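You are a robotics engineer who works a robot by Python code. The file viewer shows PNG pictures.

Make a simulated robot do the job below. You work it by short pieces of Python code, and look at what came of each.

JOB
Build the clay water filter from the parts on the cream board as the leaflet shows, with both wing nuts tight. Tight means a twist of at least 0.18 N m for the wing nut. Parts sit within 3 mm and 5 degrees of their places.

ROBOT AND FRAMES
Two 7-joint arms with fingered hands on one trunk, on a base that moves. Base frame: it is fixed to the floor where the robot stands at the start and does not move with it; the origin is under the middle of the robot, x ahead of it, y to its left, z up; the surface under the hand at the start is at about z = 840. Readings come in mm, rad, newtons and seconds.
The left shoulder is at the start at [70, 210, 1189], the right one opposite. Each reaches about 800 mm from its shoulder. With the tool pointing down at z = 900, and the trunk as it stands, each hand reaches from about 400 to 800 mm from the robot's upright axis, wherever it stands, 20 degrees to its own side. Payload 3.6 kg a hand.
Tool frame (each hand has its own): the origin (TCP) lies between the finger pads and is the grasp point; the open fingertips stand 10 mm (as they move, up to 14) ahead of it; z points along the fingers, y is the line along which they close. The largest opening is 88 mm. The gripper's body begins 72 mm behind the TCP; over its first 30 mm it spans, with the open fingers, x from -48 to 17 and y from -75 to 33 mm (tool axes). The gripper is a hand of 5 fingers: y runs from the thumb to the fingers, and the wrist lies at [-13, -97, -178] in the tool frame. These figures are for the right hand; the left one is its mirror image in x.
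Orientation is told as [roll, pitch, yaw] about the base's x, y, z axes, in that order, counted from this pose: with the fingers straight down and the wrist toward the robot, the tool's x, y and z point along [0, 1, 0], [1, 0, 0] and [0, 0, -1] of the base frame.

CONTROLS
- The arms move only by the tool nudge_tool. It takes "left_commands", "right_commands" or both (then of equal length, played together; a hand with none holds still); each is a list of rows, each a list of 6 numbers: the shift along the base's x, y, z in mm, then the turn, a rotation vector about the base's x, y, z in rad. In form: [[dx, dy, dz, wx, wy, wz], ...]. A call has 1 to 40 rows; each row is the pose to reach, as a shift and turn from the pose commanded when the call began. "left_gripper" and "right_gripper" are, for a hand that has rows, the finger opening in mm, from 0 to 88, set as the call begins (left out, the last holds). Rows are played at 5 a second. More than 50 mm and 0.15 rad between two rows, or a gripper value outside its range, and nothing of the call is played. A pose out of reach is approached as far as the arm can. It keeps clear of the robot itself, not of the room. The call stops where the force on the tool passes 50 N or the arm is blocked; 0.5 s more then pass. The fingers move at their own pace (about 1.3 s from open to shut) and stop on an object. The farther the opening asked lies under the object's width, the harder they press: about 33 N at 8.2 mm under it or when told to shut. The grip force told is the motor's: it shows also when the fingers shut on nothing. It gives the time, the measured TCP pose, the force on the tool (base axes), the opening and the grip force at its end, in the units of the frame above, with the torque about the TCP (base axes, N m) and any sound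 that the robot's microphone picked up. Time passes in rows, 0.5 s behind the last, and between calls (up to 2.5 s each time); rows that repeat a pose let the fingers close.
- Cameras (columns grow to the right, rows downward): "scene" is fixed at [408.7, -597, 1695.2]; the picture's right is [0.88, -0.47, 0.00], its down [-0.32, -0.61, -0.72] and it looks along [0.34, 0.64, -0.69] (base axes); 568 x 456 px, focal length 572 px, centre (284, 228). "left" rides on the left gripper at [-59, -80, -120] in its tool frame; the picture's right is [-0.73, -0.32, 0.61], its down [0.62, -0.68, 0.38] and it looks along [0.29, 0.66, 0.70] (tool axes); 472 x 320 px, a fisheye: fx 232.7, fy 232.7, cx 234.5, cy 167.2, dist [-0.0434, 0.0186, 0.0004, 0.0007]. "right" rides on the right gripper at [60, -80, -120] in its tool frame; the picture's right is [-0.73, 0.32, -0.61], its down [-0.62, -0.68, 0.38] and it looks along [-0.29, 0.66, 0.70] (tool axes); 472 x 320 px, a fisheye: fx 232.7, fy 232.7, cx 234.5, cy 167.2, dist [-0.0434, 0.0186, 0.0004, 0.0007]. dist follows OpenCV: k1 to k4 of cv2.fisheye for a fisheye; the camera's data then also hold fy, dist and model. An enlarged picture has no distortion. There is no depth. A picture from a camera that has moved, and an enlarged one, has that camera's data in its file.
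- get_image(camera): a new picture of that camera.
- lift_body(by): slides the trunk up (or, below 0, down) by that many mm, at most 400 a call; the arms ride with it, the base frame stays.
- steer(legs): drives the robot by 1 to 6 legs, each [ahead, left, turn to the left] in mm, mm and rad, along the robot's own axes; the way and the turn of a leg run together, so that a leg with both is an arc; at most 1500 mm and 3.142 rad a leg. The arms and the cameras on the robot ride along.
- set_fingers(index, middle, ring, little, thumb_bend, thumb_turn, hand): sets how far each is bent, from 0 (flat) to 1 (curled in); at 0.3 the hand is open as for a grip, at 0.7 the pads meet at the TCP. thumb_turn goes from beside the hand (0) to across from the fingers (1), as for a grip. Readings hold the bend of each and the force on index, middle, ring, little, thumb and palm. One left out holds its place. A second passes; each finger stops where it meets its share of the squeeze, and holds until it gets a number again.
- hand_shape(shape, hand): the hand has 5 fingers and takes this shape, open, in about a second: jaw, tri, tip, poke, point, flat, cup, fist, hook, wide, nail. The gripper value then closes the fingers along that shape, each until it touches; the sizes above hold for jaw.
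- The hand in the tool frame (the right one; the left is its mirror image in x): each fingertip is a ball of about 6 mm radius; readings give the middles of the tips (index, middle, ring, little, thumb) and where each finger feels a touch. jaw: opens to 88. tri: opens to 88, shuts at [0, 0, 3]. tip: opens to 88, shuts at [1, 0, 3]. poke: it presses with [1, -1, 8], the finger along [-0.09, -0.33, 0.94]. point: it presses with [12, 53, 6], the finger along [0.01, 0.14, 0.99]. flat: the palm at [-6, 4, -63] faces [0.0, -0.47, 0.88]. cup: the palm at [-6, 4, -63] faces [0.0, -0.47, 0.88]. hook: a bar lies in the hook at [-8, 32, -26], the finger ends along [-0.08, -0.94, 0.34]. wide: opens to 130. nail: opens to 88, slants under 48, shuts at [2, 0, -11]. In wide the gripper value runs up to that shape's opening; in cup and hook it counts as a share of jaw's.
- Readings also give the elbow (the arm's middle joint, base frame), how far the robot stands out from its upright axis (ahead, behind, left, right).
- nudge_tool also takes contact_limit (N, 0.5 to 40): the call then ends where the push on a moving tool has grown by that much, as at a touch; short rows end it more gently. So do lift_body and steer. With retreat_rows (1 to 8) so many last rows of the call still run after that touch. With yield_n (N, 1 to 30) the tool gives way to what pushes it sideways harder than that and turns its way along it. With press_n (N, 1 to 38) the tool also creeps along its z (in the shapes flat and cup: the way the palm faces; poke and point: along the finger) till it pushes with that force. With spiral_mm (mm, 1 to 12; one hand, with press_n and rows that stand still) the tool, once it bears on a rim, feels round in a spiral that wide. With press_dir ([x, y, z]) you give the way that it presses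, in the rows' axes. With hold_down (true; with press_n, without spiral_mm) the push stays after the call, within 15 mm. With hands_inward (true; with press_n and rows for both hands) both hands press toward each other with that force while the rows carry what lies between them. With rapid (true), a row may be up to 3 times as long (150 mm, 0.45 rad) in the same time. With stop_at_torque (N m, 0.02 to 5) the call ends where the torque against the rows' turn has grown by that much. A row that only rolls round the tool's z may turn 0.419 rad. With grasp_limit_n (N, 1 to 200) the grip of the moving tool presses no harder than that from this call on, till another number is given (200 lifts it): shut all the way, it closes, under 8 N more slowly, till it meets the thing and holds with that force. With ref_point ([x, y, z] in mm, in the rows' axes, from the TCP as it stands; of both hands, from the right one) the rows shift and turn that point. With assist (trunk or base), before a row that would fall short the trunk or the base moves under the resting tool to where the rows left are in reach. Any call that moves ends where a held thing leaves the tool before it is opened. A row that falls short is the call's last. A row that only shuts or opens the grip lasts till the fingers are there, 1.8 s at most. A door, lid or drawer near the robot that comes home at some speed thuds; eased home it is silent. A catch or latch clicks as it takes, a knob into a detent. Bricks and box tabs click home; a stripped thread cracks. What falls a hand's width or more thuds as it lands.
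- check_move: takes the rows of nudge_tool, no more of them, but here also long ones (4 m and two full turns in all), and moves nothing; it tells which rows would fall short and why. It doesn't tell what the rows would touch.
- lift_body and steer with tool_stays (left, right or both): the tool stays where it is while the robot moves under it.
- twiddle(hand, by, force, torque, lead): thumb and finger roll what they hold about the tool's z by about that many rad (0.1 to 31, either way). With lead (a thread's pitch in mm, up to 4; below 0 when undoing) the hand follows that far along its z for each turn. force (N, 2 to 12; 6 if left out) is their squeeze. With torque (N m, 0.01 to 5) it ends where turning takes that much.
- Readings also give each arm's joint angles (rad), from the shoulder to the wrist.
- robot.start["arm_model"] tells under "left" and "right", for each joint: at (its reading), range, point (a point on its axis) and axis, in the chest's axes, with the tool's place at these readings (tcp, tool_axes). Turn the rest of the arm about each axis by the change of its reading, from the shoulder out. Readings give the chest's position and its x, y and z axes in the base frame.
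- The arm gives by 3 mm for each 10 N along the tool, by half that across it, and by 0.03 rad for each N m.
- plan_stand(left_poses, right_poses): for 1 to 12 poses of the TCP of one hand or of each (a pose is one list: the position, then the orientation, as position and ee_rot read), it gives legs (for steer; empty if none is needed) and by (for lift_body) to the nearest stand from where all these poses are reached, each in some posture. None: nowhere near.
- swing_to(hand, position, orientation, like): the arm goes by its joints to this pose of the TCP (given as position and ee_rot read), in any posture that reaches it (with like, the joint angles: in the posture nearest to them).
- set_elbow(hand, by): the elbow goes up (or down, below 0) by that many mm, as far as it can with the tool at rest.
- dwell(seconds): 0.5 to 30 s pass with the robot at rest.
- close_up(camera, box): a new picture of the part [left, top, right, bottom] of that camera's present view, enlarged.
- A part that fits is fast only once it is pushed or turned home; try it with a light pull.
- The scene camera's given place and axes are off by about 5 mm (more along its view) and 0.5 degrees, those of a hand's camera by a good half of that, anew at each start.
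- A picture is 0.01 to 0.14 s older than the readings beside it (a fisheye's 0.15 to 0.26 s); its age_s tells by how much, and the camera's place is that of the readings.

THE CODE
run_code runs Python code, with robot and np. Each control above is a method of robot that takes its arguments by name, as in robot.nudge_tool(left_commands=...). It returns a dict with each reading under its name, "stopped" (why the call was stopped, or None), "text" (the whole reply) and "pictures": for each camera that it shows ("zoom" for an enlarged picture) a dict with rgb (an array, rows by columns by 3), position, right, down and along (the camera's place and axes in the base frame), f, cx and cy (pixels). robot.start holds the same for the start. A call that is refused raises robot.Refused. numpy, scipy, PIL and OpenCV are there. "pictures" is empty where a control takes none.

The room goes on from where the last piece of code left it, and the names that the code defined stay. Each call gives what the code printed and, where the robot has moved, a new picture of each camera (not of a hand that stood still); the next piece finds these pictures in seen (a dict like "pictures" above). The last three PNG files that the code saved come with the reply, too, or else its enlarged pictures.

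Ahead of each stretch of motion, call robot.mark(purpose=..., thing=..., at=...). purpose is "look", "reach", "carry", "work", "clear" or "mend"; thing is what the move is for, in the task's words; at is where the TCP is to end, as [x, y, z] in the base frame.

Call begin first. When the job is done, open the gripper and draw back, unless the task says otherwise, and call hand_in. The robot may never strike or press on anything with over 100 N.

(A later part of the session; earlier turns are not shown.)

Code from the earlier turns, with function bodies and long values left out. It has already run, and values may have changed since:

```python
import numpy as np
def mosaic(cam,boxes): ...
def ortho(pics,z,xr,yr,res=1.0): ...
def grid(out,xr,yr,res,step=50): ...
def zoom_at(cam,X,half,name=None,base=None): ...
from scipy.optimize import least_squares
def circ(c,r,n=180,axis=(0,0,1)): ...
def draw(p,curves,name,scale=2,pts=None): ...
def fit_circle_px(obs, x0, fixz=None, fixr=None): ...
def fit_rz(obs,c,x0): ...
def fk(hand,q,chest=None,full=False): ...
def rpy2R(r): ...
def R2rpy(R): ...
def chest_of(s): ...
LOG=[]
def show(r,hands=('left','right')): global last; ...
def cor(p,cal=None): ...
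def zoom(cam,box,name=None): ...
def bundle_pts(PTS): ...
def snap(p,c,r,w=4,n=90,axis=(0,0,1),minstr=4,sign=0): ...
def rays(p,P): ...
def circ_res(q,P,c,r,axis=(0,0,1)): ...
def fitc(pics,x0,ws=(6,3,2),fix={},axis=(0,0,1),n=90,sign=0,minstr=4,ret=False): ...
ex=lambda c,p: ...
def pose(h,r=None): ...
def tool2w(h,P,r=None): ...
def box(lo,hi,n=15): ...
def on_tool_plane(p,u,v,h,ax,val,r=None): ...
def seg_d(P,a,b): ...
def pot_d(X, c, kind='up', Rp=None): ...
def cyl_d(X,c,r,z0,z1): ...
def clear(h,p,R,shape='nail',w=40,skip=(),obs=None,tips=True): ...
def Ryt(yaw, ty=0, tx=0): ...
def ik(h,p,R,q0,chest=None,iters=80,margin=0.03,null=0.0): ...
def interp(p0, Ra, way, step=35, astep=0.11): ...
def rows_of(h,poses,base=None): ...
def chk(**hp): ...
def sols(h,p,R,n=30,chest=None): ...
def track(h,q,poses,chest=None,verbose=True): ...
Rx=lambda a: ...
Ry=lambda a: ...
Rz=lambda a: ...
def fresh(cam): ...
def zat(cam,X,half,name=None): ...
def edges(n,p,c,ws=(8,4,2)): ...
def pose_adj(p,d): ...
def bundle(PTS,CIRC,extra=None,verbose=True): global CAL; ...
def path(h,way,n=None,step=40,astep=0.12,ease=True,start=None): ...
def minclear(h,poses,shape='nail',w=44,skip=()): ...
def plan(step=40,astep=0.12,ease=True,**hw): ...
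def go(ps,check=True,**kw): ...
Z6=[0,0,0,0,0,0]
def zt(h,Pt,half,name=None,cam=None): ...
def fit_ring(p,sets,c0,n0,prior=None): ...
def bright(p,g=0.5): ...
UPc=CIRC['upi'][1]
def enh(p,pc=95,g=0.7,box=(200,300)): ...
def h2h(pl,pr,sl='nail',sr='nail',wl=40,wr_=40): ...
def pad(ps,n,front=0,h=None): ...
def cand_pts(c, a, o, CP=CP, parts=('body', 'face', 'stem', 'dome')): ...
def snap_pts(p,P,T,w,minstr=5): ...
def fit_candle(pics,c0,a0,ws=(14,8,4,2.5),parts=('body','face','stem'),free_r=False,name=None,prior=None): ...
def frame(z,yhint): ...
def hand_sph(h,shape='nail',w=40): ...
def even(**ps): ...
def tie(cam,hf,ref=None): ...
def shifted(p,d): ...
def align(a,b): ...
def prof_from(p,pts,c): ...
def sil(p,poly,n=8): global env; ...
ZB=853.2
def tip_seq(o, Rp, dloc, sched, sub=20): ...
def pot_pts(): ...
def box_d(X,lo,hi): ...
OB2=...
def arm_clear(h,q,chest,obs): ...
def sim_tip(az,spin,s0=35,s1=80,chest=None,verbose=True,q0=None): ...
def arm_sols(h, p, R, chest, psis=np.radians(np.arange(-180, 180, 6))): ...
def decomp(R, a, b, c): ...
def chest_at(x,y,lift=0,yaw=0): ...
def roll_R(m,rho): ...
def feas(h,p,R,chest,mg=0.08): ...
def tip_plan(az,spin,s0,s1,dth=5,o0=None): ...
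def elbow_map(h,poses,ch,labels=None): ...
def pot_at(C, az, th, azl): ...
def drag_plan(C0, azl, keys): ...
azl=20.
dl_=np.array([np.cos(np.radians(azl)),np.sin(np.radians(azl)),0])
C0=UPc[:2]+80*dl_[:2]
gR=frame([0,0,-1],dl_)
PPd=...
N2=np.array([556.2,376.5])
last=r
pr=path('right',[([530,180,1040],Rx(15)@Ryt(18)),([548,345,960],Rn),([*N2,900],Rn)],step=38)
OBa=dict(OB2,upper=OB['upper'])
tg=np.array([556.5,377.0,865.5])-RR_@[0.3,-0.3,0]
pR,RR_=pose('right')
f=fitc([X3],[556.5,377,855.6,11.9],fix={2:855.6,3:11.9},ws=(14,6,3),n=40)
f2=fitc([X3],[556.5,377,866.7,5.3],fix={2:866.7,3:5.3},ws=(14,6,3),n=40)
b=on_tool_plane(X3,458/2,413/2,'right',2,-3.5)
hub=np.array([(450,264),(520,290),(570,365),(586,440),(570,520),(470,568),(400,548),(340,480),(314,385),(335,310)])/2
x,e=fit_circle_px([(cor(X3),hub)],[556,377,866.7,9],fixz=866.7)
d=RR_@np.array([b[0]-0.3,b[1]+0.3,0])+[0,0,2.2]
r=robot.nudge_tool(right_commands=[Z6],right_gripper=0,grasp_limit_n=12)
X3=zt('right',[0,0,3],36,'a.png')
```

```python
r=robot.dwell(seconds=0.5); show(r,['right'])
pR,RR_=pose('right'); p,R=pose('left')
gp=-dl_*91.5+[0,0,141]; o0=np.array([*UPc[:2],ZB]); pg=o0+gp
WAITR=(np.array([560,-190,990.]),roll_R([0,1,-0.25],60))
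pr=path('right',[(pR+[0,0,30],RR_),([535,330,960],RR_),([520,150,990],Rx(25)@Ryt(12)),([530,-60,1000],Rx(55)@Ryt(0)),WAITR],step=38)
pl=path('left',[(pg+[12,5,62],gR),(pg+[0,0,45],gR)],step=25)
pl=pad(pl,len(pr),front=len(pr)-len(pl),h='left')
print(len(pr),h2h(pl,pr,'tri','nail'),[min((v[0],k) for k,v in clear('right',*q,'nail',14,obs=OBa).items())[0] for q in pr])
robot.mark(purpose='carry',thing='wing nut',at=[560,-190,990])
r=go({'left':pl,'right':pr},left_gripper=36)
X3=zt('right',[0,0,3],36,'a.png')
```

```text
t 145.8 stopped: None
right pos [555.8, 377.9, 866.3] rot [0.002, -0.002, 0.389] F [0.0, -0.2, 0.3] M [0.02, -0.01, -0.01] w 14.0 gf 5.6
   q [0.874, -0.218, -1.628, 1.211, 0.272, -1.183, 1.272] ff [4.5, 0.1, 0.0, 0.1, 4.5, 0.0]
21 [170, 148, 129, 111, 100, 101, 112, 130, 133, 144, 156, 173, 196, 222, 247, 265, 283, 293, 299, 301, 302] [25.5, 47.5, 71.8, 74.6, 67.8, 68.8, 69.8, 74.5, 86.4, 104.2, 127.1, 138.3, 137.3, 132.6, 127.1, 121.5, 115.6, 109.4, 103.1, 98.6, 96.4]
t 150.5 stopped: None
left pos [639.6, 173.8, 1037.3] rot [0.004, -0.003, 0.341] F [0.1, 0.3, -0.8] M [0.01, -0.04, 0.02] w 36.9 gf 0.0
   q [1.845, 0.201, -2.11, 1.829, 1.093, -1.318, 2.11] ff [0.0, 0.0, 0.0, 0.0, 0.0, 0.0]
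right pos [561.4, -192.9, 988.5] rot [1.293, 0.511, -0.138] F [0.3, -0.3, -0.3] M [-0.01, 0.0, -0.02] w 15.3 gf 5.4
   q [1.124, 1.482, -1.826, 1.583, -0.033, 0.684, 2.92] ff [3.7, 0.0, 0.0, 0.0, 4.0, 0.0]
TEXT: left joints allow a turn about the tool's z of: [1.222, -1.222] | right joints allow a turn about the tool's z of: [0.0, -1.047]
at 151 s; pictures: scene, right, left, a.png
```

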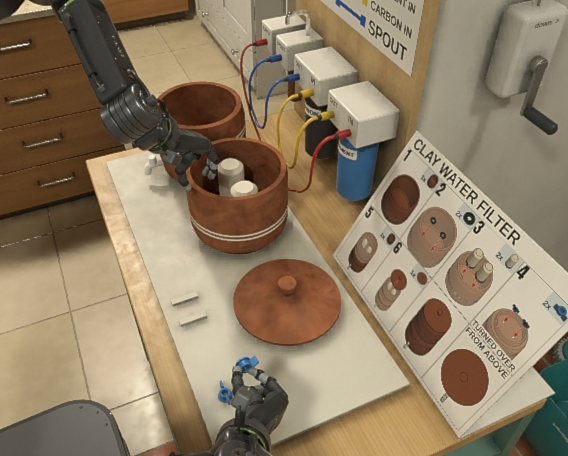

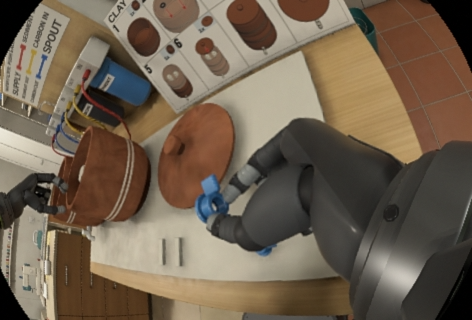

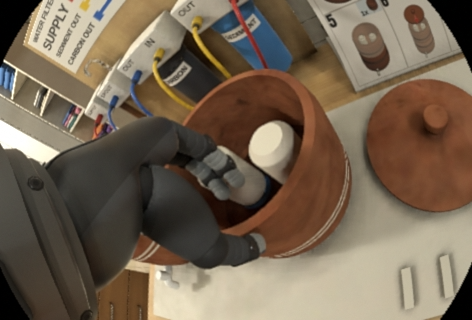

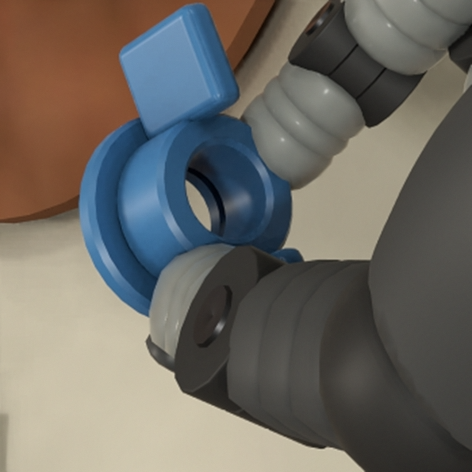

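```python
def nut_model(c,a,wd):
    # c: flange bottom centre, a: axis toward wings, wd: wing direction
    cs=[circ(c+13.5*a,8.4,40,a),circ(c+13.5*a,5.7,30,a),circ(c+2.5*a,11.5,40,a),circ(c+0.5*a,12,40,a),circ(c+2.5*a,9,30,a)]
    t=np.cross(a,wd); w=[]
    for sg in (1,-1):
        for k in (1.75,-1.75):
            for (r0,h0),(r1,h1) in [((8,17),(20.5,17)),((20.5,17),(20.5,4.5)),((20.5,4.5),(9,4.5))]:
                w+=[c+sg*wd*(r0+(r1-r0)*s)+a*(h0+(h1-h0)*s)+t*k for s in np.linspace(0,1,8)]
    return cs+[np.array(w)]
def fit_nut(p,c0,a0,ws=(8,5,3,2)):
    q=cor(p); a0=np.array(a0,float)/np.linalg.norm(a0); e1=np.cross(a0,[0.3,0.5,0.8]);e1/=np.linalg.norm(e1);e2=np.cross(a0,e1)
    af=lambda x:(a0+x[3]/20*e1+x[4]/20*e2)/np.linalg.norm(a0+x[3]/20*e1+x[4]/20*e2); x=np.r_[c0,0,0]
    for w in ws:
        a=af(x); obs=[]
        for h,r_,half in NUTC:
            P=circ(x[:3]+h*a,r_,40,a); u=(P-x[:3]-h*a)/r_; v=q['position']-x[:3]; v-=(v@a)*a; v/=np.linalg.norm(v)
            if half: P=P[u@v>0.1];u=u[u@v>0.1]
            idx,uv=snap_pts(p,P,np.cross(a,u),w,4); obs.append((uv,r_,h))
        s=least_squares(lambda y:np.concatenate([circ_res(q,uv,y[:3]+h*af(y),r_,af(y)) for uv,r_,h in obs if len(uv)]+[(y[:3]-c0)*0.05]),x,loss='cauchy',f_scale=0.2); x=s.x
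    return x[:3],af(x)
NUTC=[(13.5,5.5,False),(13.5,8.5,False),(0.4,12,True),(2.5,9,True)]
pR,RR_=pose('right')
top=np.array([(222,115),(258,128),(283,165),(291,215),(272,250),(200,243),(178,215),(168,175),(176,138),(198,120)])
bore=np.array([(215,138),(250,152),(274,190),(272,228),(250,246),(210,232),(187,195),(188,158)])
fl=np.array([(137,118),(100,145),(80,195),(86,250),(115,295),(148,317)])
c,n_,e=fit_ring(X3,[(top,8.7,0),(bore,5.7,0),(fl,12,13.1)],pR+RR_@[0,0,-1],-RR_[:,2]); print('top centre in tool',RR_.T@(c-pR),RR_.T@n_,e,last['right_fingertips'])
wd=on_tool_plane(X3,195,8,'right',2,(RR_.T@(c-pR))[2]-3.5)-RR_.T@(c-pR); print(wd,np.degrees(np.arctan2(wd[0],wd[1])))
wdw=RR_@wd; wdw-=(wdw@n_)*n_; wdw/=np.linalg.norm(wdw)
draw(cor(X3),nut_model(c-13.5*n_,n_,wdw),'a.png')
print('pot',tie('scene',60),tie('left',100))
```

```text
top centre in tool [2.51 3.82 4.48] [-0.04  0.01 -1.  ] 0.3804138446250283 [[1.6, 11.3, 2.5], [-7.7, -1.6, -48.9], [-21.2, -4.4, -55.2], [-30.7, -5.1, -59.7], [0.2, -12.1, 1.7]]
[15.06 13.87 -3.5 ] 47.37062047646472
pot [-0.05 -0.01  0.  ] [-2.32  0.43  0.  ]
at 151 s; pictures: a.png
```

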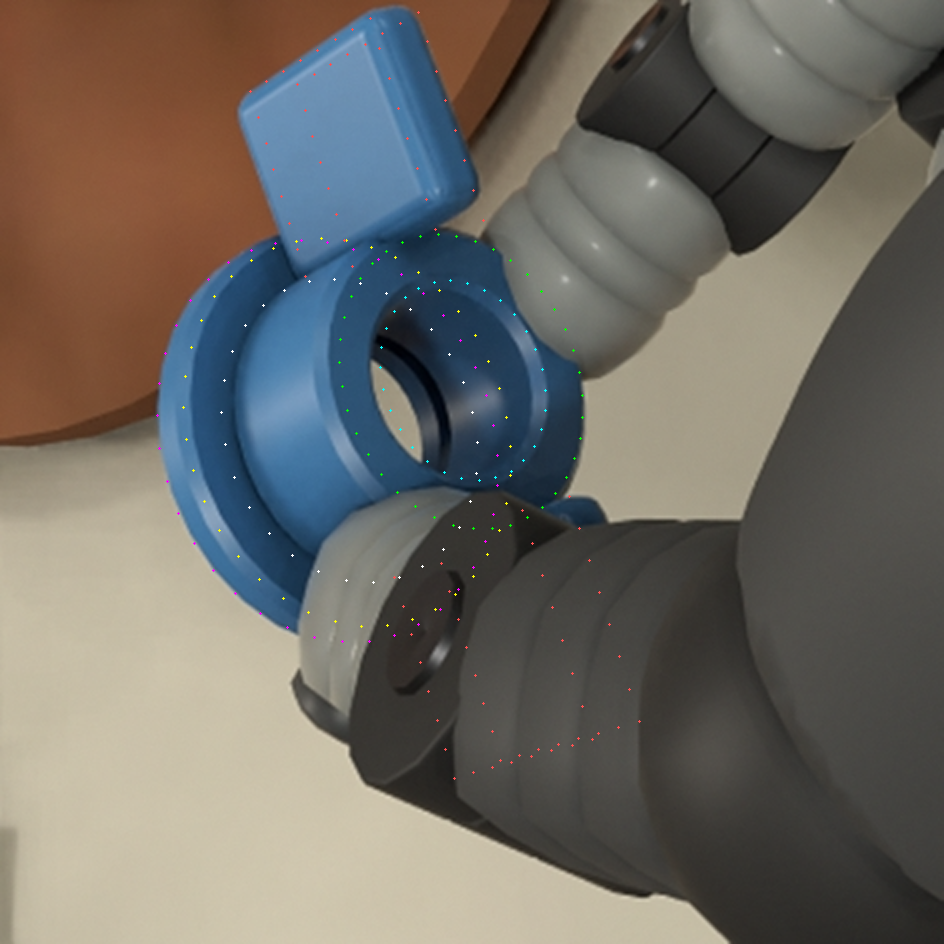

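```python
Y1=zt('right',[0,0,0],38,cam='scene')
tips=tool2w('right',np.array(last['right_fingertips'])[[0,4]])
draw(cor(Y1),[tips,tool2w('right',[[0,0,z] for z in range(-5,20,2)])],'a.png')
ims=[]
for r_ in LOG:
    if r_['time']>142 and 'right' in r_.get('pictures',{}): print(r_['time'])
draw(cor(X3),[tips,circ(tips[0],6,40,cor(X3)['position']-tips[0]),circ(tips[1],6,40,cor(X3)['position']-tips[1])],'b.png')
print([l for l in last['text'].split('\n') if 'right_touch' in l])
```

```text
['right_touch: [[1.3, 8.7, 2.3], -, -, -, [2.1, -8.4, 2.0]]']
at 151 s; pictures: a.png, b.png
```

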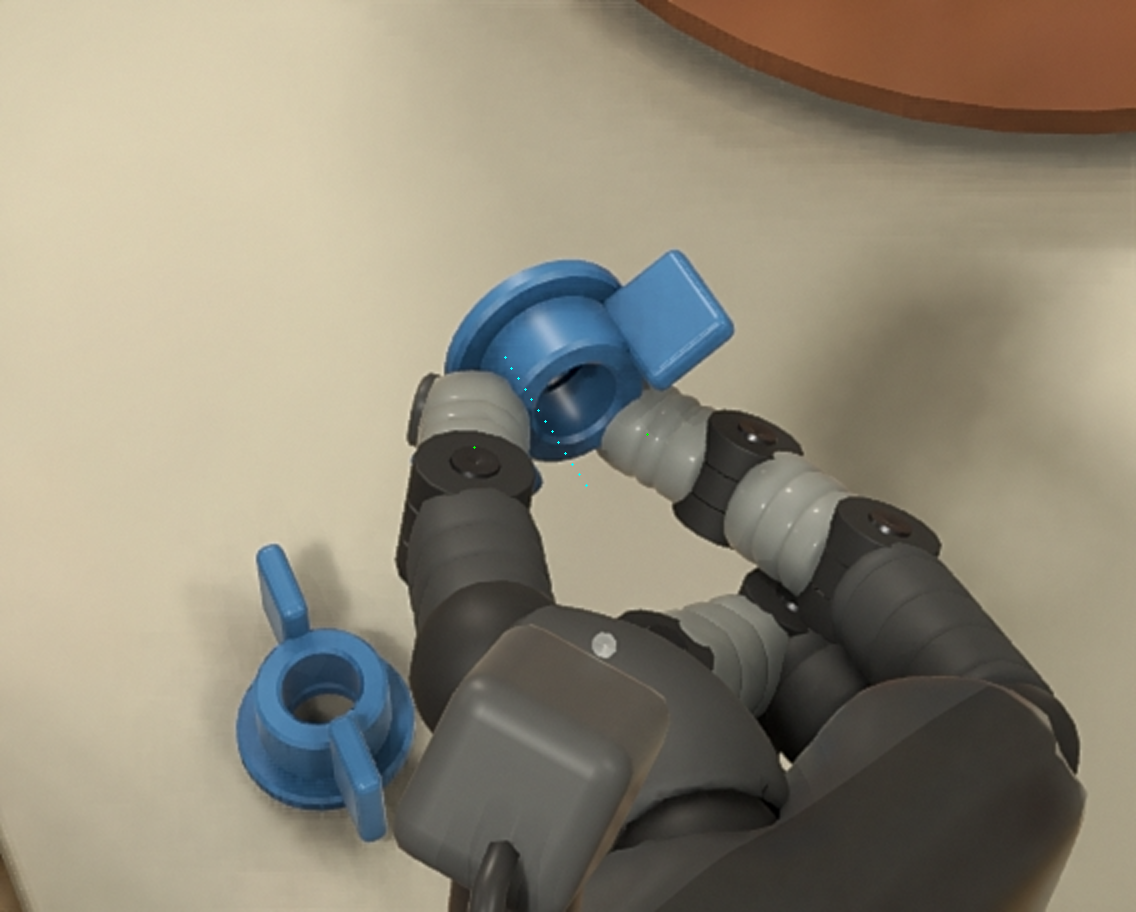

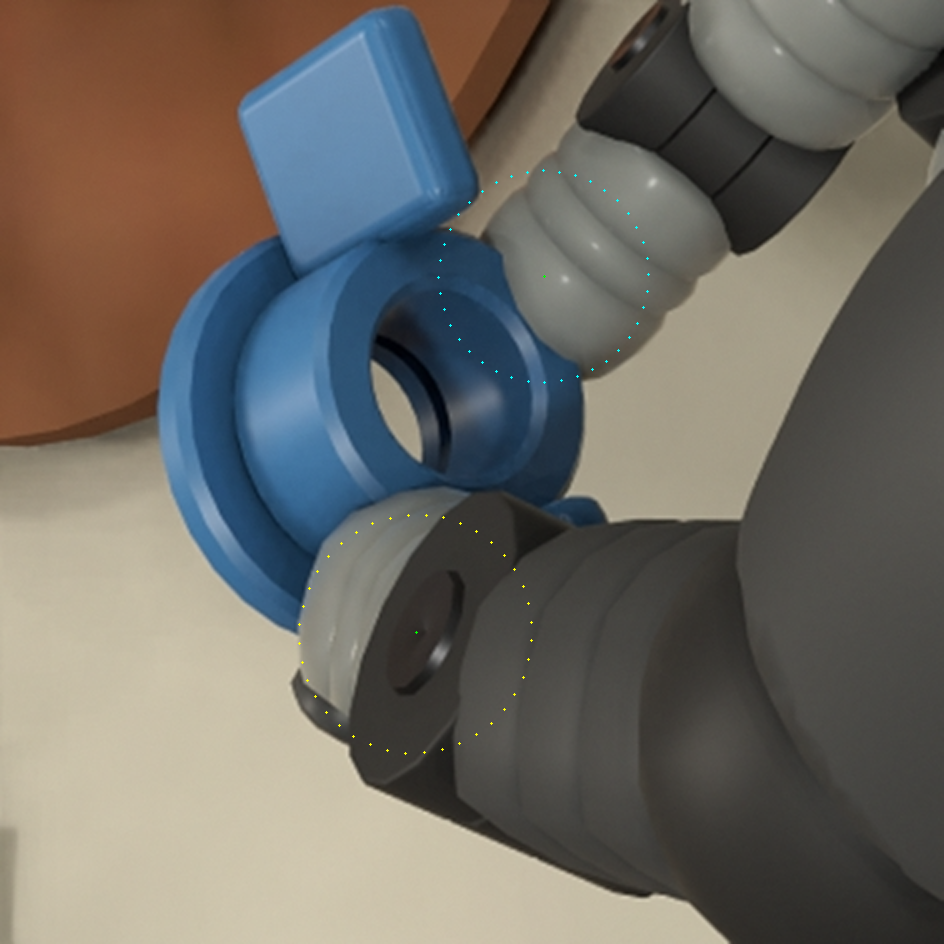

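```python
robot.mark(purpose='reach',thing='upper pot',at=[float(v) for v in pg])
r=go({'left':path('left',[(pg+[0.7,0,0],gR)],step=14)},contact_limit=4)
r=robot.nudge_tool(left_commands=[Z6],left_gripper=0,grasp_limit_n=200); show(r,['left'])
r=robot.dwell(seconds=0.5); show(r); print(r['left_fingertips'],[l for l in r['text'].split('\n') if 'touch' in l or 'mean' in l])
Q2=zt('left',[0,0,0],60,'a.png'); Q3=zt('left',[0,0,0],30,'b.png',cam='right')
print('pot',tie('scene',60))
```

```text
t 152.7 stopped: None
left pos [644.2, 176.9, 995.4] rot [-0.001, 0.001, 0.353] F [-0.5, 0.1, -0.6] M [-0.01, -0.01, 0.0] w 36.9 gf 0.1
   q [1.752, 0.187, -2.15, 1.782, 1.005, -1.29, 2.152] ff [0.1, 0.0, 0.0, 0.0, 0.0, 0.0]
TEXT: left joints allow a turn about the tool's z of: [1.222, -1.222]
t 154.8 stopped: None
left pos [644.4, 176.4, 994.9] rot [-0.001, 0.001, 0.351] F [2.8, -2.2, -0.1] M [0.03, -0.03, -0.05] w 7.2 gf 24.8
   q [1.751, 0.185, -2.15, 1.782, 1.002, -1.29, 2.154] ff [5.9, 9.2, 0.0, 0.1, 12.4, 0.0]
TEXT: left joints allow a turn about the tool's z of: [1.222, -1.222]
t 155.3 stopped: None
left pos [642.8, 175.3, 994.8] rot [-0.001, -0.001, 0.351] F [-0.2, -0.7, -0.8] M [0.01, -0.06, -0.03] w 3.3 gf 22.9
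   q [1.751, 0.187, -2.15, 1.784, 1.002, -1.29, 2.154] ff [13.6, 15.5, 0.0, 0.1, 29.2, 0.1]
right pos [561.0, -193.2, 988.4] rot [1.291, 0.511, -0.139] F [-0.8, -0.1, -0.6] M [-0.02, 0.0, 0.01] w 14.8 gf 5.4
   q [1.124, 1.484, -1.826, 1.587, -0.033, 0.682, 2.918] ff [3.7, 0.0, 0.0, 0.0, 4.1, 0.1]
[[-6.2, 3.9, 1.9], [6.8, 3.8, 3.3], [21.5, -6.0, -51.2], [29.4, -6.6, -56.2], [-1.3, -13.5, 2.3]] ['left_mean force: [0.94, -0.83, 0.06]', 'left_touch: [[-7.1, 0.7, 2.3], [7.7, 1.4, 3.2], -, -, [-1.7, -10.0, 2.3]]', 'right_mean force: [0.07, 0.27, -0.06]', 'right_touch: [[2.3, 8.1, 2.4], -, -, -, [0.8, -7.7, 1.6]]']
pot [-0.05 -0.01  0.  ]
at 155 s; pictures: scene, left, a.png, b.png
```

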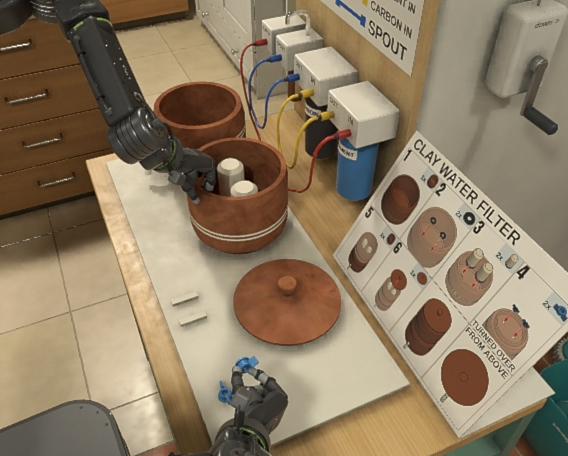

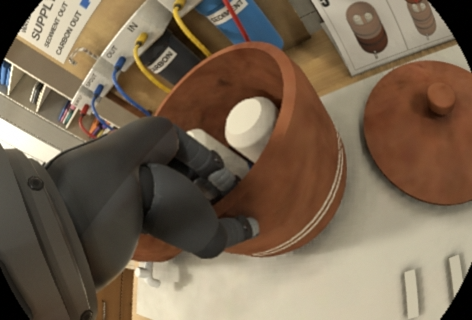

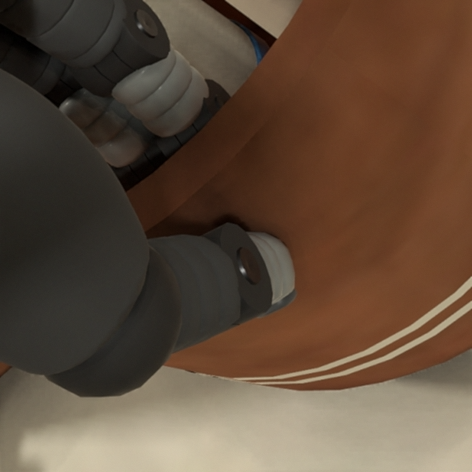

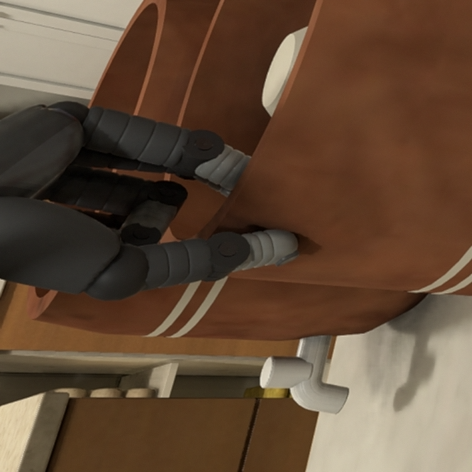

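```python
p,R=pose('left'); gp=p-o0; gR=R.copy(); print(gp)
def hand_at(C,az,th):
    o,Rp=pot_at(C,az,th,azl); return o+Rp@gp,Rp@gR
BASE=(p.copy(),R.copy())   # commanded pose, kept by book
def run_left(poses,check=True,**kw):
    global BASE
    a=rows_of('left',poses,BASE)
    if check:
        c=robot.check_move(left_commands=a)
        if 'every row is in reach' not in c['text']: print('NOT MOVED',c['text']); return None
    r=robot.nudge_tool(left_commands=a,**kw); show(r,['left']); print('want',poses[-1][0],R2rpy(poses[-1][1]).round(3).tolist(),'elbow',r['left_elbow'],r['left_fingertips'],r.get('left_mean force'))
    BASE=poses[-1] if r['stopped'] is None else pose('left')
    return r
robot.mark(purpose='carry',thing='upper pot',at=[586,262,1047])
ps=[hand_at(C0,azl,t) for t in (1,2.5,4,6,8,8,8)]
r=run_left(ps)
Q3=zat('right',[700,200,930],50,'a.png')
```

```text
[-84.44 -31.68 141.6 ]
t 157.2 stopped: None
left pos [662.9, 183.3, 1016.2] rot [-0.008, 0.136, 0.354] F [-1.3, 0.0, -6.4] M [0.04, -0.03, 0.02] w 2.1 gf 32.8
   q [1.785, 0.246, -2.096, 1.684, 1.197, -1.204, 1.93] ff [14.8, 16.3, 0.0, 0.0, 30.4, 0.0]
TEXT: left joints allow a turn about the tool's z of: [1.047, -1.047]
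want [ 662.87  182.61 1017.11] [-0.001, 0.139, 0.351] elbow [498.3, 421.3, 1339.1] [[-7.8, 3.5, 2.3], [7.4, 2.9, 2.5], [21.2, -3.7, -54.5], [31.2, -3.9, -58.7], [-1.3, -13.5, 2.3]] [-2.01, -0.74, -6.19]
at 157 s; pictures: scene, left, a.png
```

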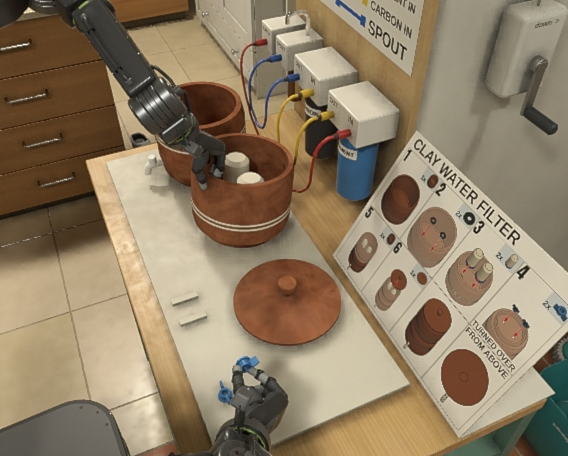

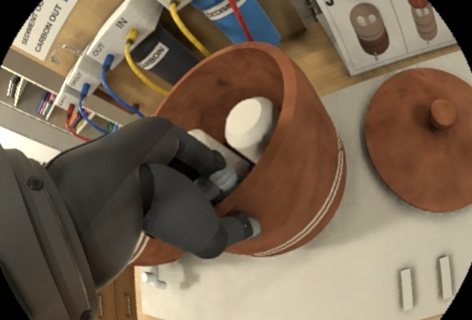

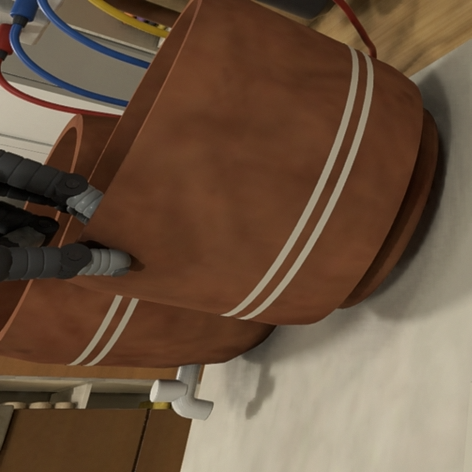

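```python
def drag_seq(state,keys,ds=12,da=4,dt=3):
    C,az0,th0=state; C=np.array(C,float); out=[]
    for s,az,th in keys:
        n=int(np.ceil(max(abs(s)/ds,abs(az-az0)/da,abs(th-th0)/dt,1)))
        for i in range(1,n+1):
            a=az0+(az-az0)*i/n; am=az0+(az-az0)*(i-.5)/n; C=C-s/n*np.array([np.cos(np.radians(am)),np.sin(np.radians(am))]); out.append((C.copy(),a,th0+(th-th0)*i/n))
        az0,th0=az,th
    return out
STATE=(C0,azl,8.)
sq=drag_seq(STATE,[(6,20,8.5),(44,20,12),(70,24,17),(6,25,17.5)])
r=run_left([hand_at(*s) for s in sq]+[hand_at(*sq[-1])]*2); STATE=sq[-1]; print(STATE)
def pot_curves(o,Rp):
    a=Rp[:,2]; return [circ(o+159.5*a,86.4,90,a),circ(o+159.5*a,95.4,90,a),circ(o,80,90,a),circ(o+25*a,95,90,a)]
o,Rp=pot_at(*STATE,azl)
Q1=zat('scene',o+80*Rp[:,2],80);Q3=zat('right',o+80*Rp[:,2],65)
draw(cor(Q1),pot_curves(o,Rp),'a.png',scale=1);draw(cor(Q3),pot_curves(o,Rp),'b.png',scale=1)
```

```text
t 160.1 stopped: None
left pos [577.4, 138.7, 1040.6] rot [-0.001, 0.305, 0.444] F [1.4, 0.9, -10.1] M [0.02, -0.09, 0.02] w 2.4 gf 33.2
   q [1.857, 0.178, -2.035, 1.834, 1.431, -1.267, 2.119] ff [12.7, 18.6, 0.1, 0.0, 26.7, 0.0]
TEXT: left joints allow a turn about the tool's z of: [1.222, -1.047]
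want [ 576.95  137.13 1039.42] [-0.0, 0.304, 0.438] elbow [497.3, 397.7, 1364.7] [[-5.8, 5.0, 3.4], [6.9, 4.4, 2.8], [21.2, -3.7, -54.5], [31.2, -3.9, -58.7], [-1.4, -11.4, 1.2]] [1.63, 1.21, -10.13]
(array([685.08, 188.53]), 25.0, 17.5)
at 160 s; pictures: scene, left, a.png, b.png
```

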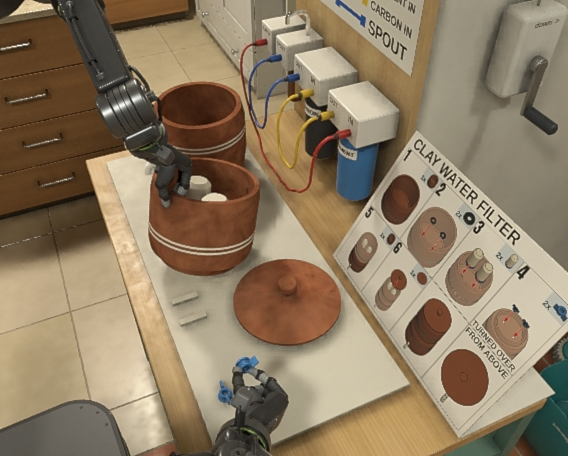

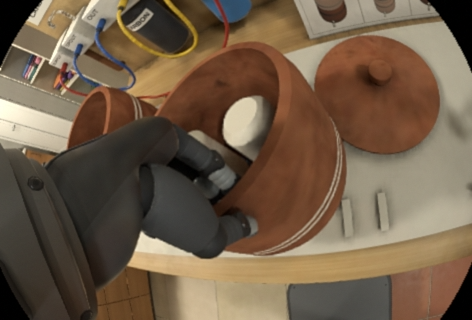

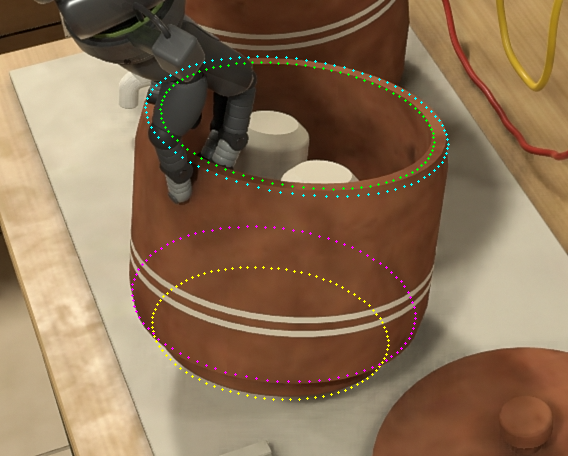

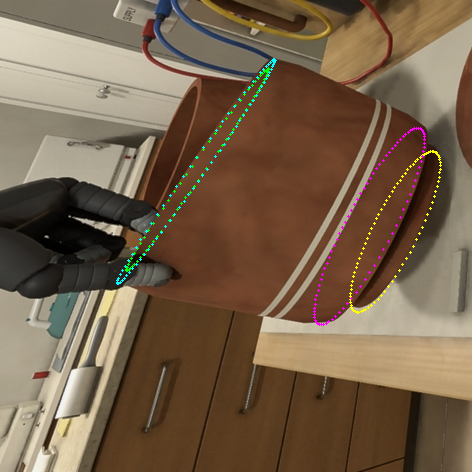

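```python
sq=drag_seq(STATE,[(6,26,18),(58,37,23),(48,56,31),(0,60,33)])
print([{n:round(float(f(PPd@pot_at(*s,azl)[1].T+pot_at(*s,azl)[0]).min())) for n,f in OB2.items() if n in('lid','bars')} for s in sq[::2]])
r=run_left([hand_at(*s) for s in sq]+[hand_at(*sq[-1])]*2); STATE=sq[-1]; print(STATE)
o,Rp=pot_at(*STATE,azl)
Q1=zat('scene',o+60*Rp[:,2],90);Q3=zat('right',o+60*Rp[:,2],85)
draw(cor(Q1),pot_curves(o,Rp),'a.png',scale=1);draw(cor(Q3),pot_curves(o,Rp),'b.png',scale=1)
```

```text
[{'lid': 24, 'bars': 35}, {'lid': 23, 'bars': 36}, {'lid': 21, 'bars': 37}, {'lid': 19, 'bars': 40}, {'lid': 16, 'bars': 46}, {'lid': 13, 'bars': 34}]
t 163.1 stopped: None
left pos [567.4, 65.6, 1064.4] rot [0.001, 0.572, 1.056] F [1.3, 0.7, -8.7] M [0.09, -0.05, 0.0] w 2.9 gf 33.4
   q [1.876, 0.033, -1.984, 1.6, 1.841, -1.236, 2.513] ff [13.0, 20.6, 0.1, 0.0, 28.1, 0.0]
TEXT: left joints allow a turn about the tool's z of: [3.665, -0.873]
want [ 565.35   63.76 1064.64] [0.0, 0.575, 1.05] elbow [496.0, 350.7, 1372.2] [[-5.8, 5.0, 3.4], [6.9, 4.4, 2.8], [21.2, -3.7, -54.5], [31.2, -3.9, -58.7], [1.0, -12.3, 1.3]] [0.77, 0.97, -9.04]
(array([597.39, 121.02]), 60.0, 33.0)
at 163 s; pictures: scene, left, a.png, b.png
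```

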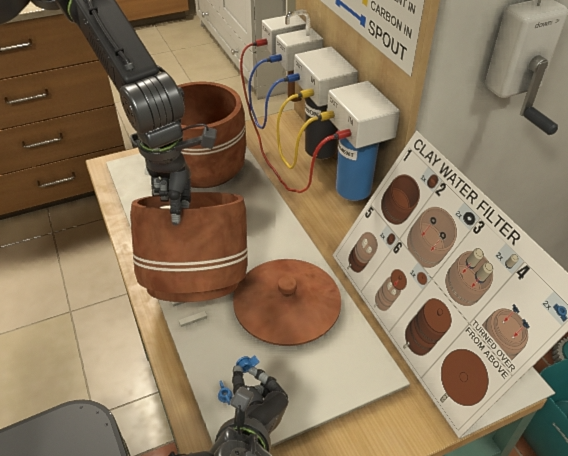

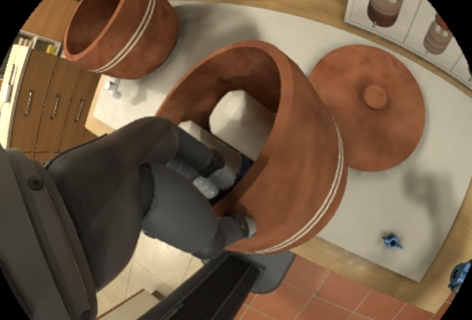

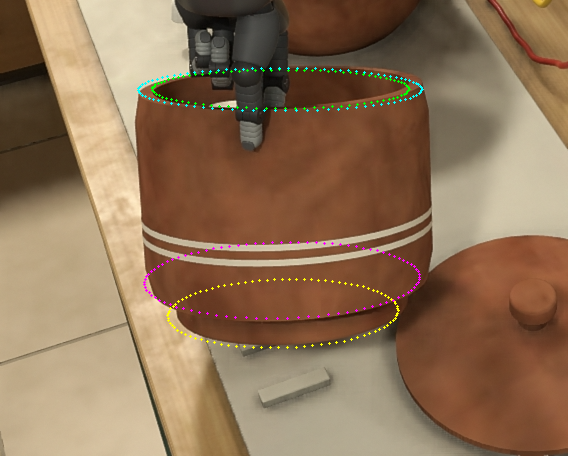

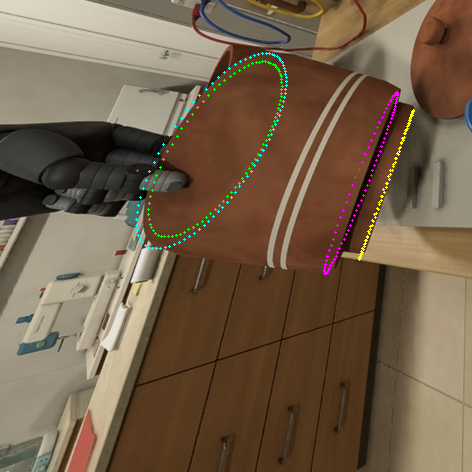

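```python
sq=drag_seq(STATE,[(0,63,34),(0,95,46),(0,95,64),(0,95,66)],da=4,dt=2.5)
r=run_left([hand_at(*s) for s in sq]+[hand_at(*sq[-1])]*2)
if r is not None:
    STATE=sq[-1]; print(STATE)
    o,Rp=pot_at(*STATE,azl)
    Q1=zat('scene',o+60*Rp[:,2],90);Q3=zat('right',o+30*Rp[:,2],75)
    draw(cor(Q1),pot_curves(o,Rp),'a.png',scale=1);draw(cor(Q3),pot_curves(o,Rp),'b.png',scale=1)
    Q2=zat('left',o+120*Rp[:,2],70,'c.png')
```

```text
t 167.2 stopped: None
left pos [593.7, 184.2, 1072.1] rot [0.009, 1.146, 1.679] F [-1.1, 0.8, -0.5] M [-0.01, -0.02, 0.0] w 2.2 gf 32.9
   q [1.794, 0.723, -2.025, 1.983, 1.789, -0.747, 2.782] ff [11.2, 20.8, 0.0, 0.1, 30.1, 0.0]
TEXT: left joints allow a turn about the tool's z of: [2.094, -1.396]
want [ 593.01  181.22 1069.8 ] [0.003, 1.151, 1.663] elbow [446.7, 550.4, 1331.6] [[-6.7, 3.2, 2.8], [6.9, 4.4, 2.8], [21.2, -3.7, -54.5], [31.2, -3.9, -58.7], [1.7, -12.5, 1.6]] [-0.07, 0.25, -1.84]
(array([597.39, 121.02]), 95.0, 66.0)
at 167 s; pictures: scene, left, a.png, b.png, c.png
```

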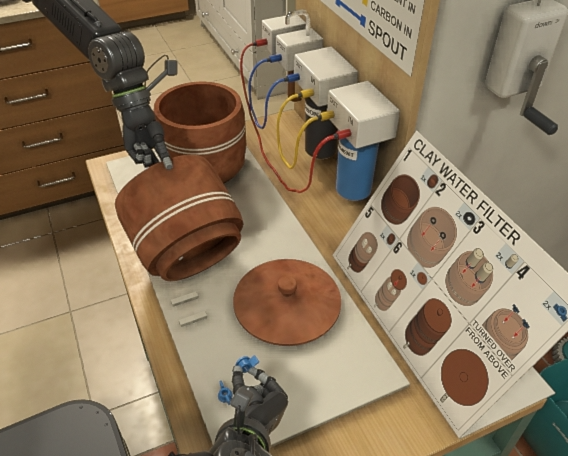

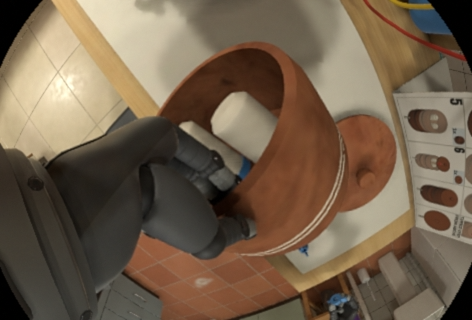

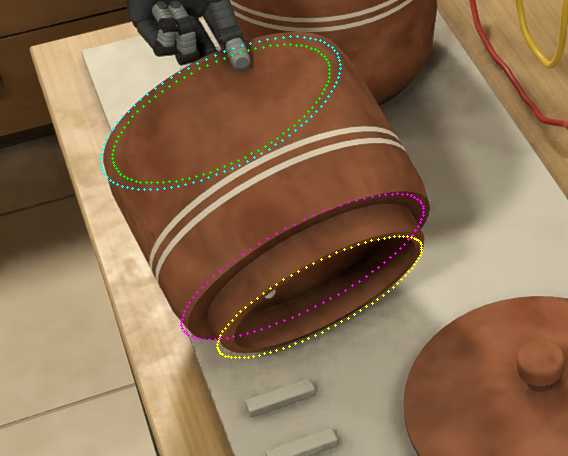

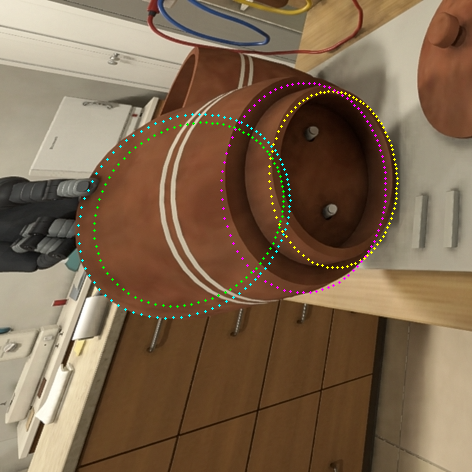

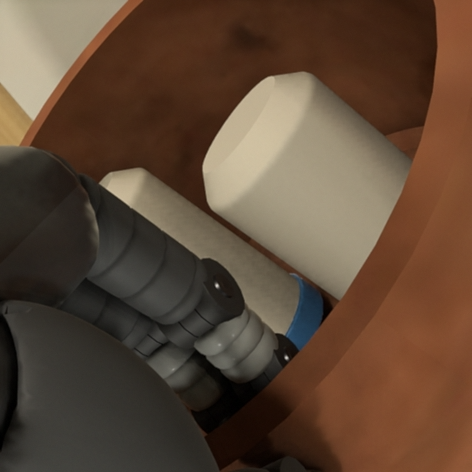

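```python
sq=drag_seq(STATE,[(0,95,68),(0,95,84),(0,95,87),(0,95,88.5),(0,95,89.8)],da=4,dt=2)
r=run_left([hand_at(*s) for s in sq]+[hand_at(*sq[-1])]*3)
if r is not None:
    STATE=sq[-1]; print(STATE)
    o,Rp=pot_at(*STATE,azl)
    Q1=zat('scene',o+60*Rp[:,2],80);Q3=zat('right',o+10*Rp[:,2],55)
    draw(cor(Q1),pot_curves(o,Rp),'a.png',scale=1);draw(cor(Q3),pot_curves(o,Rp),'b.png',scale=2)
    Q2=zat('left',o+120*Rp[:,2],70,'c.png')
```

```text
t 170.5 stopped: None
left pos [585.1, 266.5, 1044.4] rot [0.703, 1.557, 2.365] F [0.4, -1.6, -10.5] M [0.13, -0.07, 0.0] w 2.0 gf 33.0
   q [1.354, 1.11, -1.784, 1.923, 2.243, -0.618, 1.929] ff [12.9, 23.8, 0.0, 0.0, 25.6, 0.0]
TEXT: left joints allow a turn about the tool's z of: [2.967, -1.047]
want [ 585.58  266.13 1043.68] [0.406, 1.566, 2.065] elbow [359.5, 632.4, 1248.9] [[-6.0, 5.6, 3.1], [6.9, 4.4, 2.8], [21.2, -3.7, -54.5], [31.2, -3.9, -58.7], [1.5, -12.6, 0.7]] [0.28, -2.48, -10.61]
(array([597.39, 121.02]), 95.0, 89.8)
at 171 s; pictures: scene, left, a.png, b.png, c.png
```

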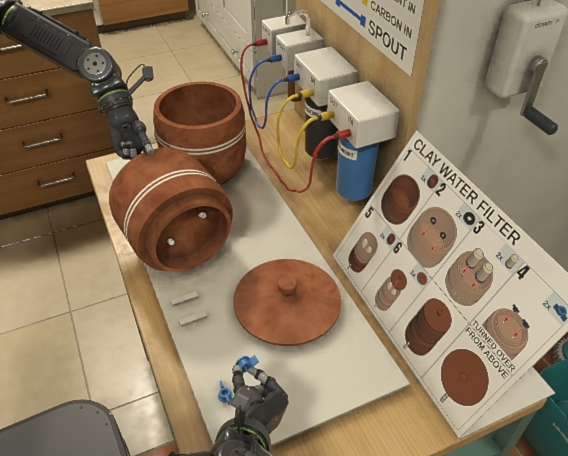

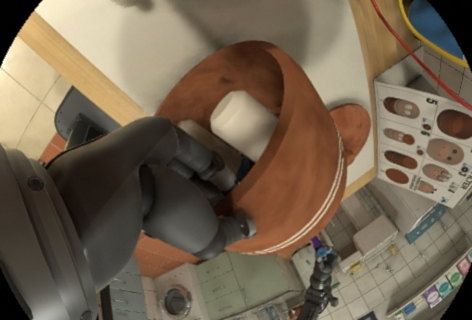

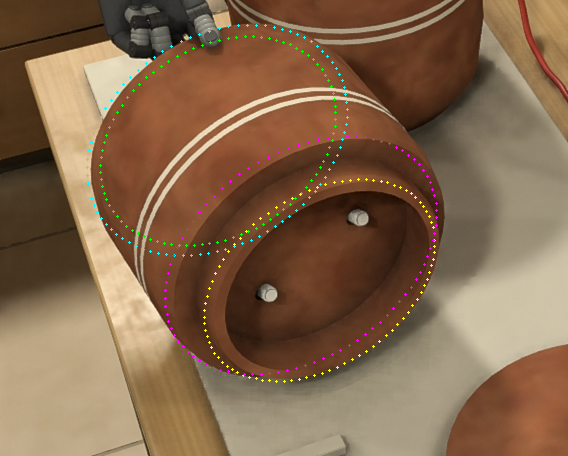

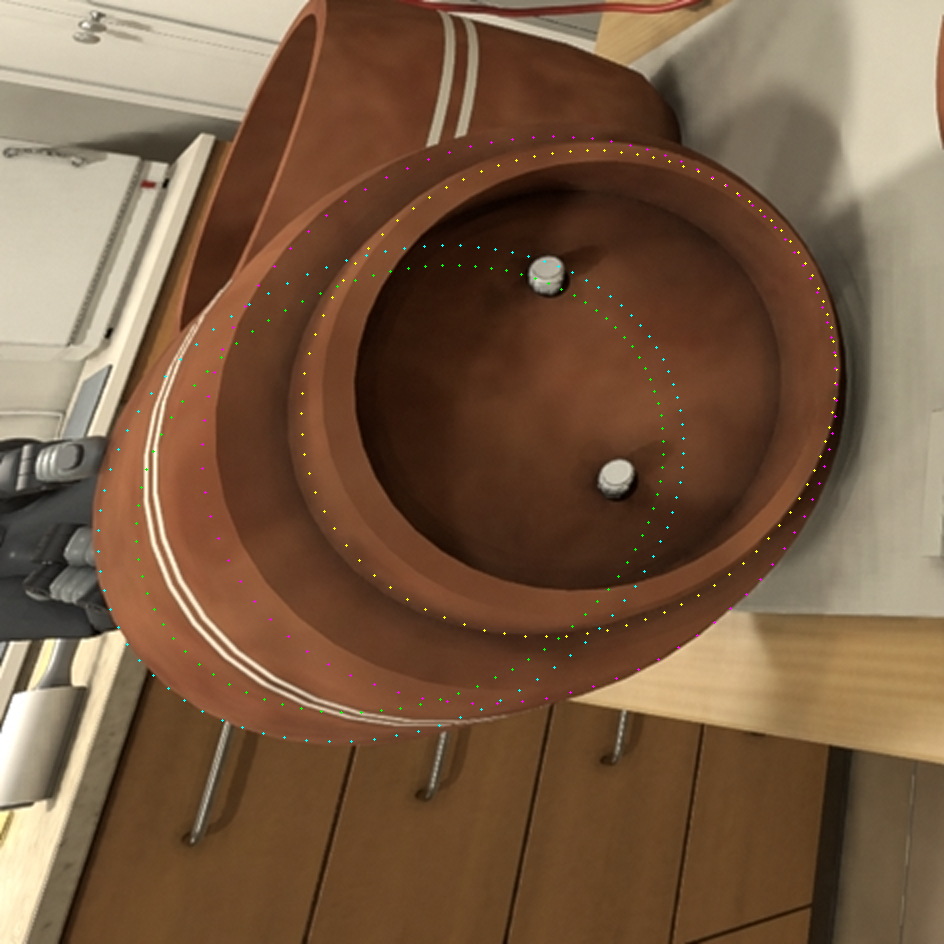

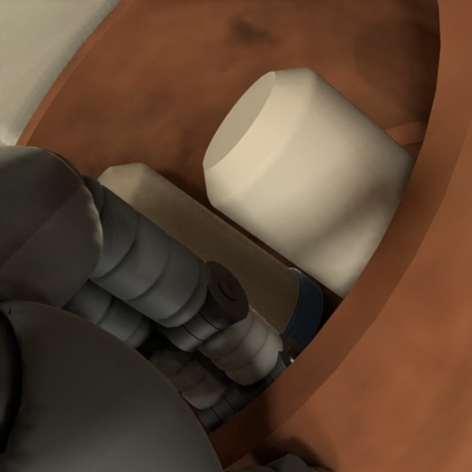

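```python
def fit_rev(items,o0,a0,ws=(8,5,3,2),free=(),n=72,verbose=True):
    # items: list of [r,h,[pics]]; free: list of (item index, 0 for r / 1 for h)
    a0=np.array(a0,float)/np.linalg.norm(a0); e1=np.cross(a0,[0.3,0.5,0.8]);e1/=np.linalg.norm(e1);e2=np.cross(a0,e1)
    af=lambda x:(a0+x[3]/100*e1+x[4]/100*e2)/np.linalg.norm(a0+x[3]/100*e1+x[4]/100*e2)
    x=np.r_[o0,0,0,[items[i][k] for i,k in free]]; Q={id(p):cor(p) for it in items for p in it[2]}
    def rh(x):
        v=[[it[0],it[1]] for it in items]
        for j,(i,k) in enumerate(free): v[i][k]=x[5+j]
        return v
    for w in ws:
        a=af(x); obs=[(i,Q[id(p)],snap(p,x[:3]+rh(x)[i][1]*a,rh(x)[i][0],w,n,a,3)) for i,it in enumerate(items) for p in it[2]]; obs=[t for t in obs if len(t[2])]
        def res(y):
            v=rh(y);a=af(y); return np.concatenate([circ_res(q,P,y[:3]+v[i][1]*a,v[i][0],a) for i,q,P in obs]+[(y[:3]-o0)*0.01,y[3:5]*0.01])
        s=least_squares(res,x,loss='cauchy',f_scale=0.3); x=s.x
    if verbose: print('rh',np.round(rh(x),1).tolist(),[(i,len(P),round(float(np.median(np.abs(circ_res(q,P,x[:3]+rh(x)[i][1]*af(x),rh(x)[i][0],af(x))))),2)) for i,q,P in obs])
    return x[:3],af(x),rh(x)
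fi_r=np.array([(600,161),(700,190),(780,260),(822,360),(805,470),(720,560),(590,590),(470,570),(385,490),(356,380),(400,260),(490,185)])/2
fi_s=[(370,192),(410,205),(428,240),(415,290),(370,340),(310,369),(265,370),(232,350),(226,310),(250,260),(310,207)]
a=Rp[:,2]
def res(x):
    aa=a+[x[3],0,x[4]];aa/=np.linalg.norm(aa); return np.r_[circ_res(cor(Q3),fi_r,x[:3],x[5],aa),circ_res(cor(Q1),fi_s,x[:3],x[5],aa)]
s=least_squares(res,np.r_[o,0,0,68]);print(s.x,np.abs(s.fun).mean(),o,a)
Q4=zat('left',o+160*a,112)
oo,aa,v=fit_rev([[s.x[5],0,[Q1,Q3]],[86.4,159.5,[Q4]],[95.4,159.5,[Q4]]],s.x[:3],a+[s.x[3],0,s.x[4]],free=[(0,0)]); print(oo,aa.round(3).tolist(),oo+159.5*aa)
draw(cor(Q4),[circ(oo+159.5*aa,86.4,120,aa),circ(oo+159.5*aa,95.4,120,aa)],'a.png',scale=1)
draw(cor(Q3),[circ(oo,v[0][0],90,aa),circ(oo+30*aa,v[0][0],90,aa),circ(oo+4*aa,80,90,aa),circ(oo+22*aa,80,90,aa),circ(oo+22*aa,92,90,aa)],'b.png',scale=2)
```

```text
[600.39 124.98 949.7   -0.06   0.05  73.33] 0.8311217692265191 [597.02 125.31 953.  ] [-0.09  1.    0.  ]
rh [[76.1, 0.0], [86.4, 159.5], [95.4, 159.5]] [(0, 49, 0.56), (0, 49, 0.17), (1, 21, 0.34), (2, 24, 0.18)]
[599.52 126.21 947.  ] [-0.143, 0.988, 0.056] [576.64 283.81 955.92]
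at 171 s; pictures: a.png, b.png
```

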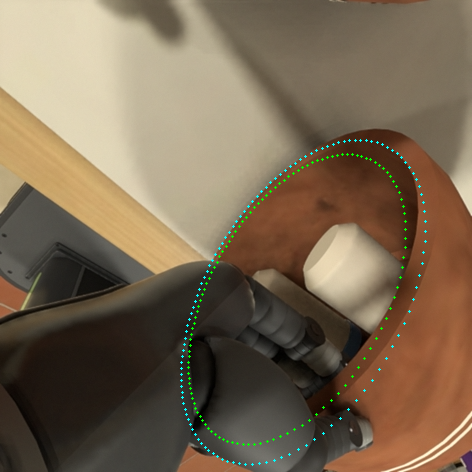

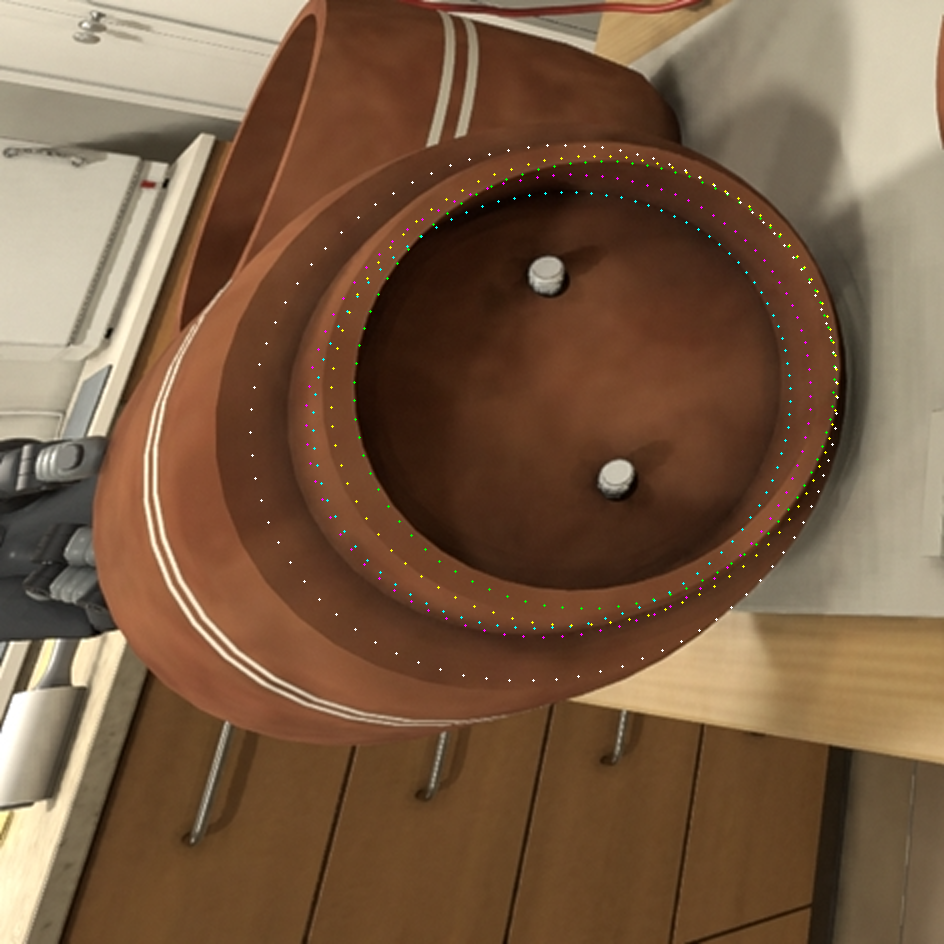

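```python
Q4=zoom('left',[150,30,320,200]); draw(cor(Q4),[],'a.png',scale=2)
Q5=zat('scene',[598,130,950],52); draw(cor(Q5),[],'b.png',scale=2)
```

```text
at 171 s; pictures: a.png, b.png
```

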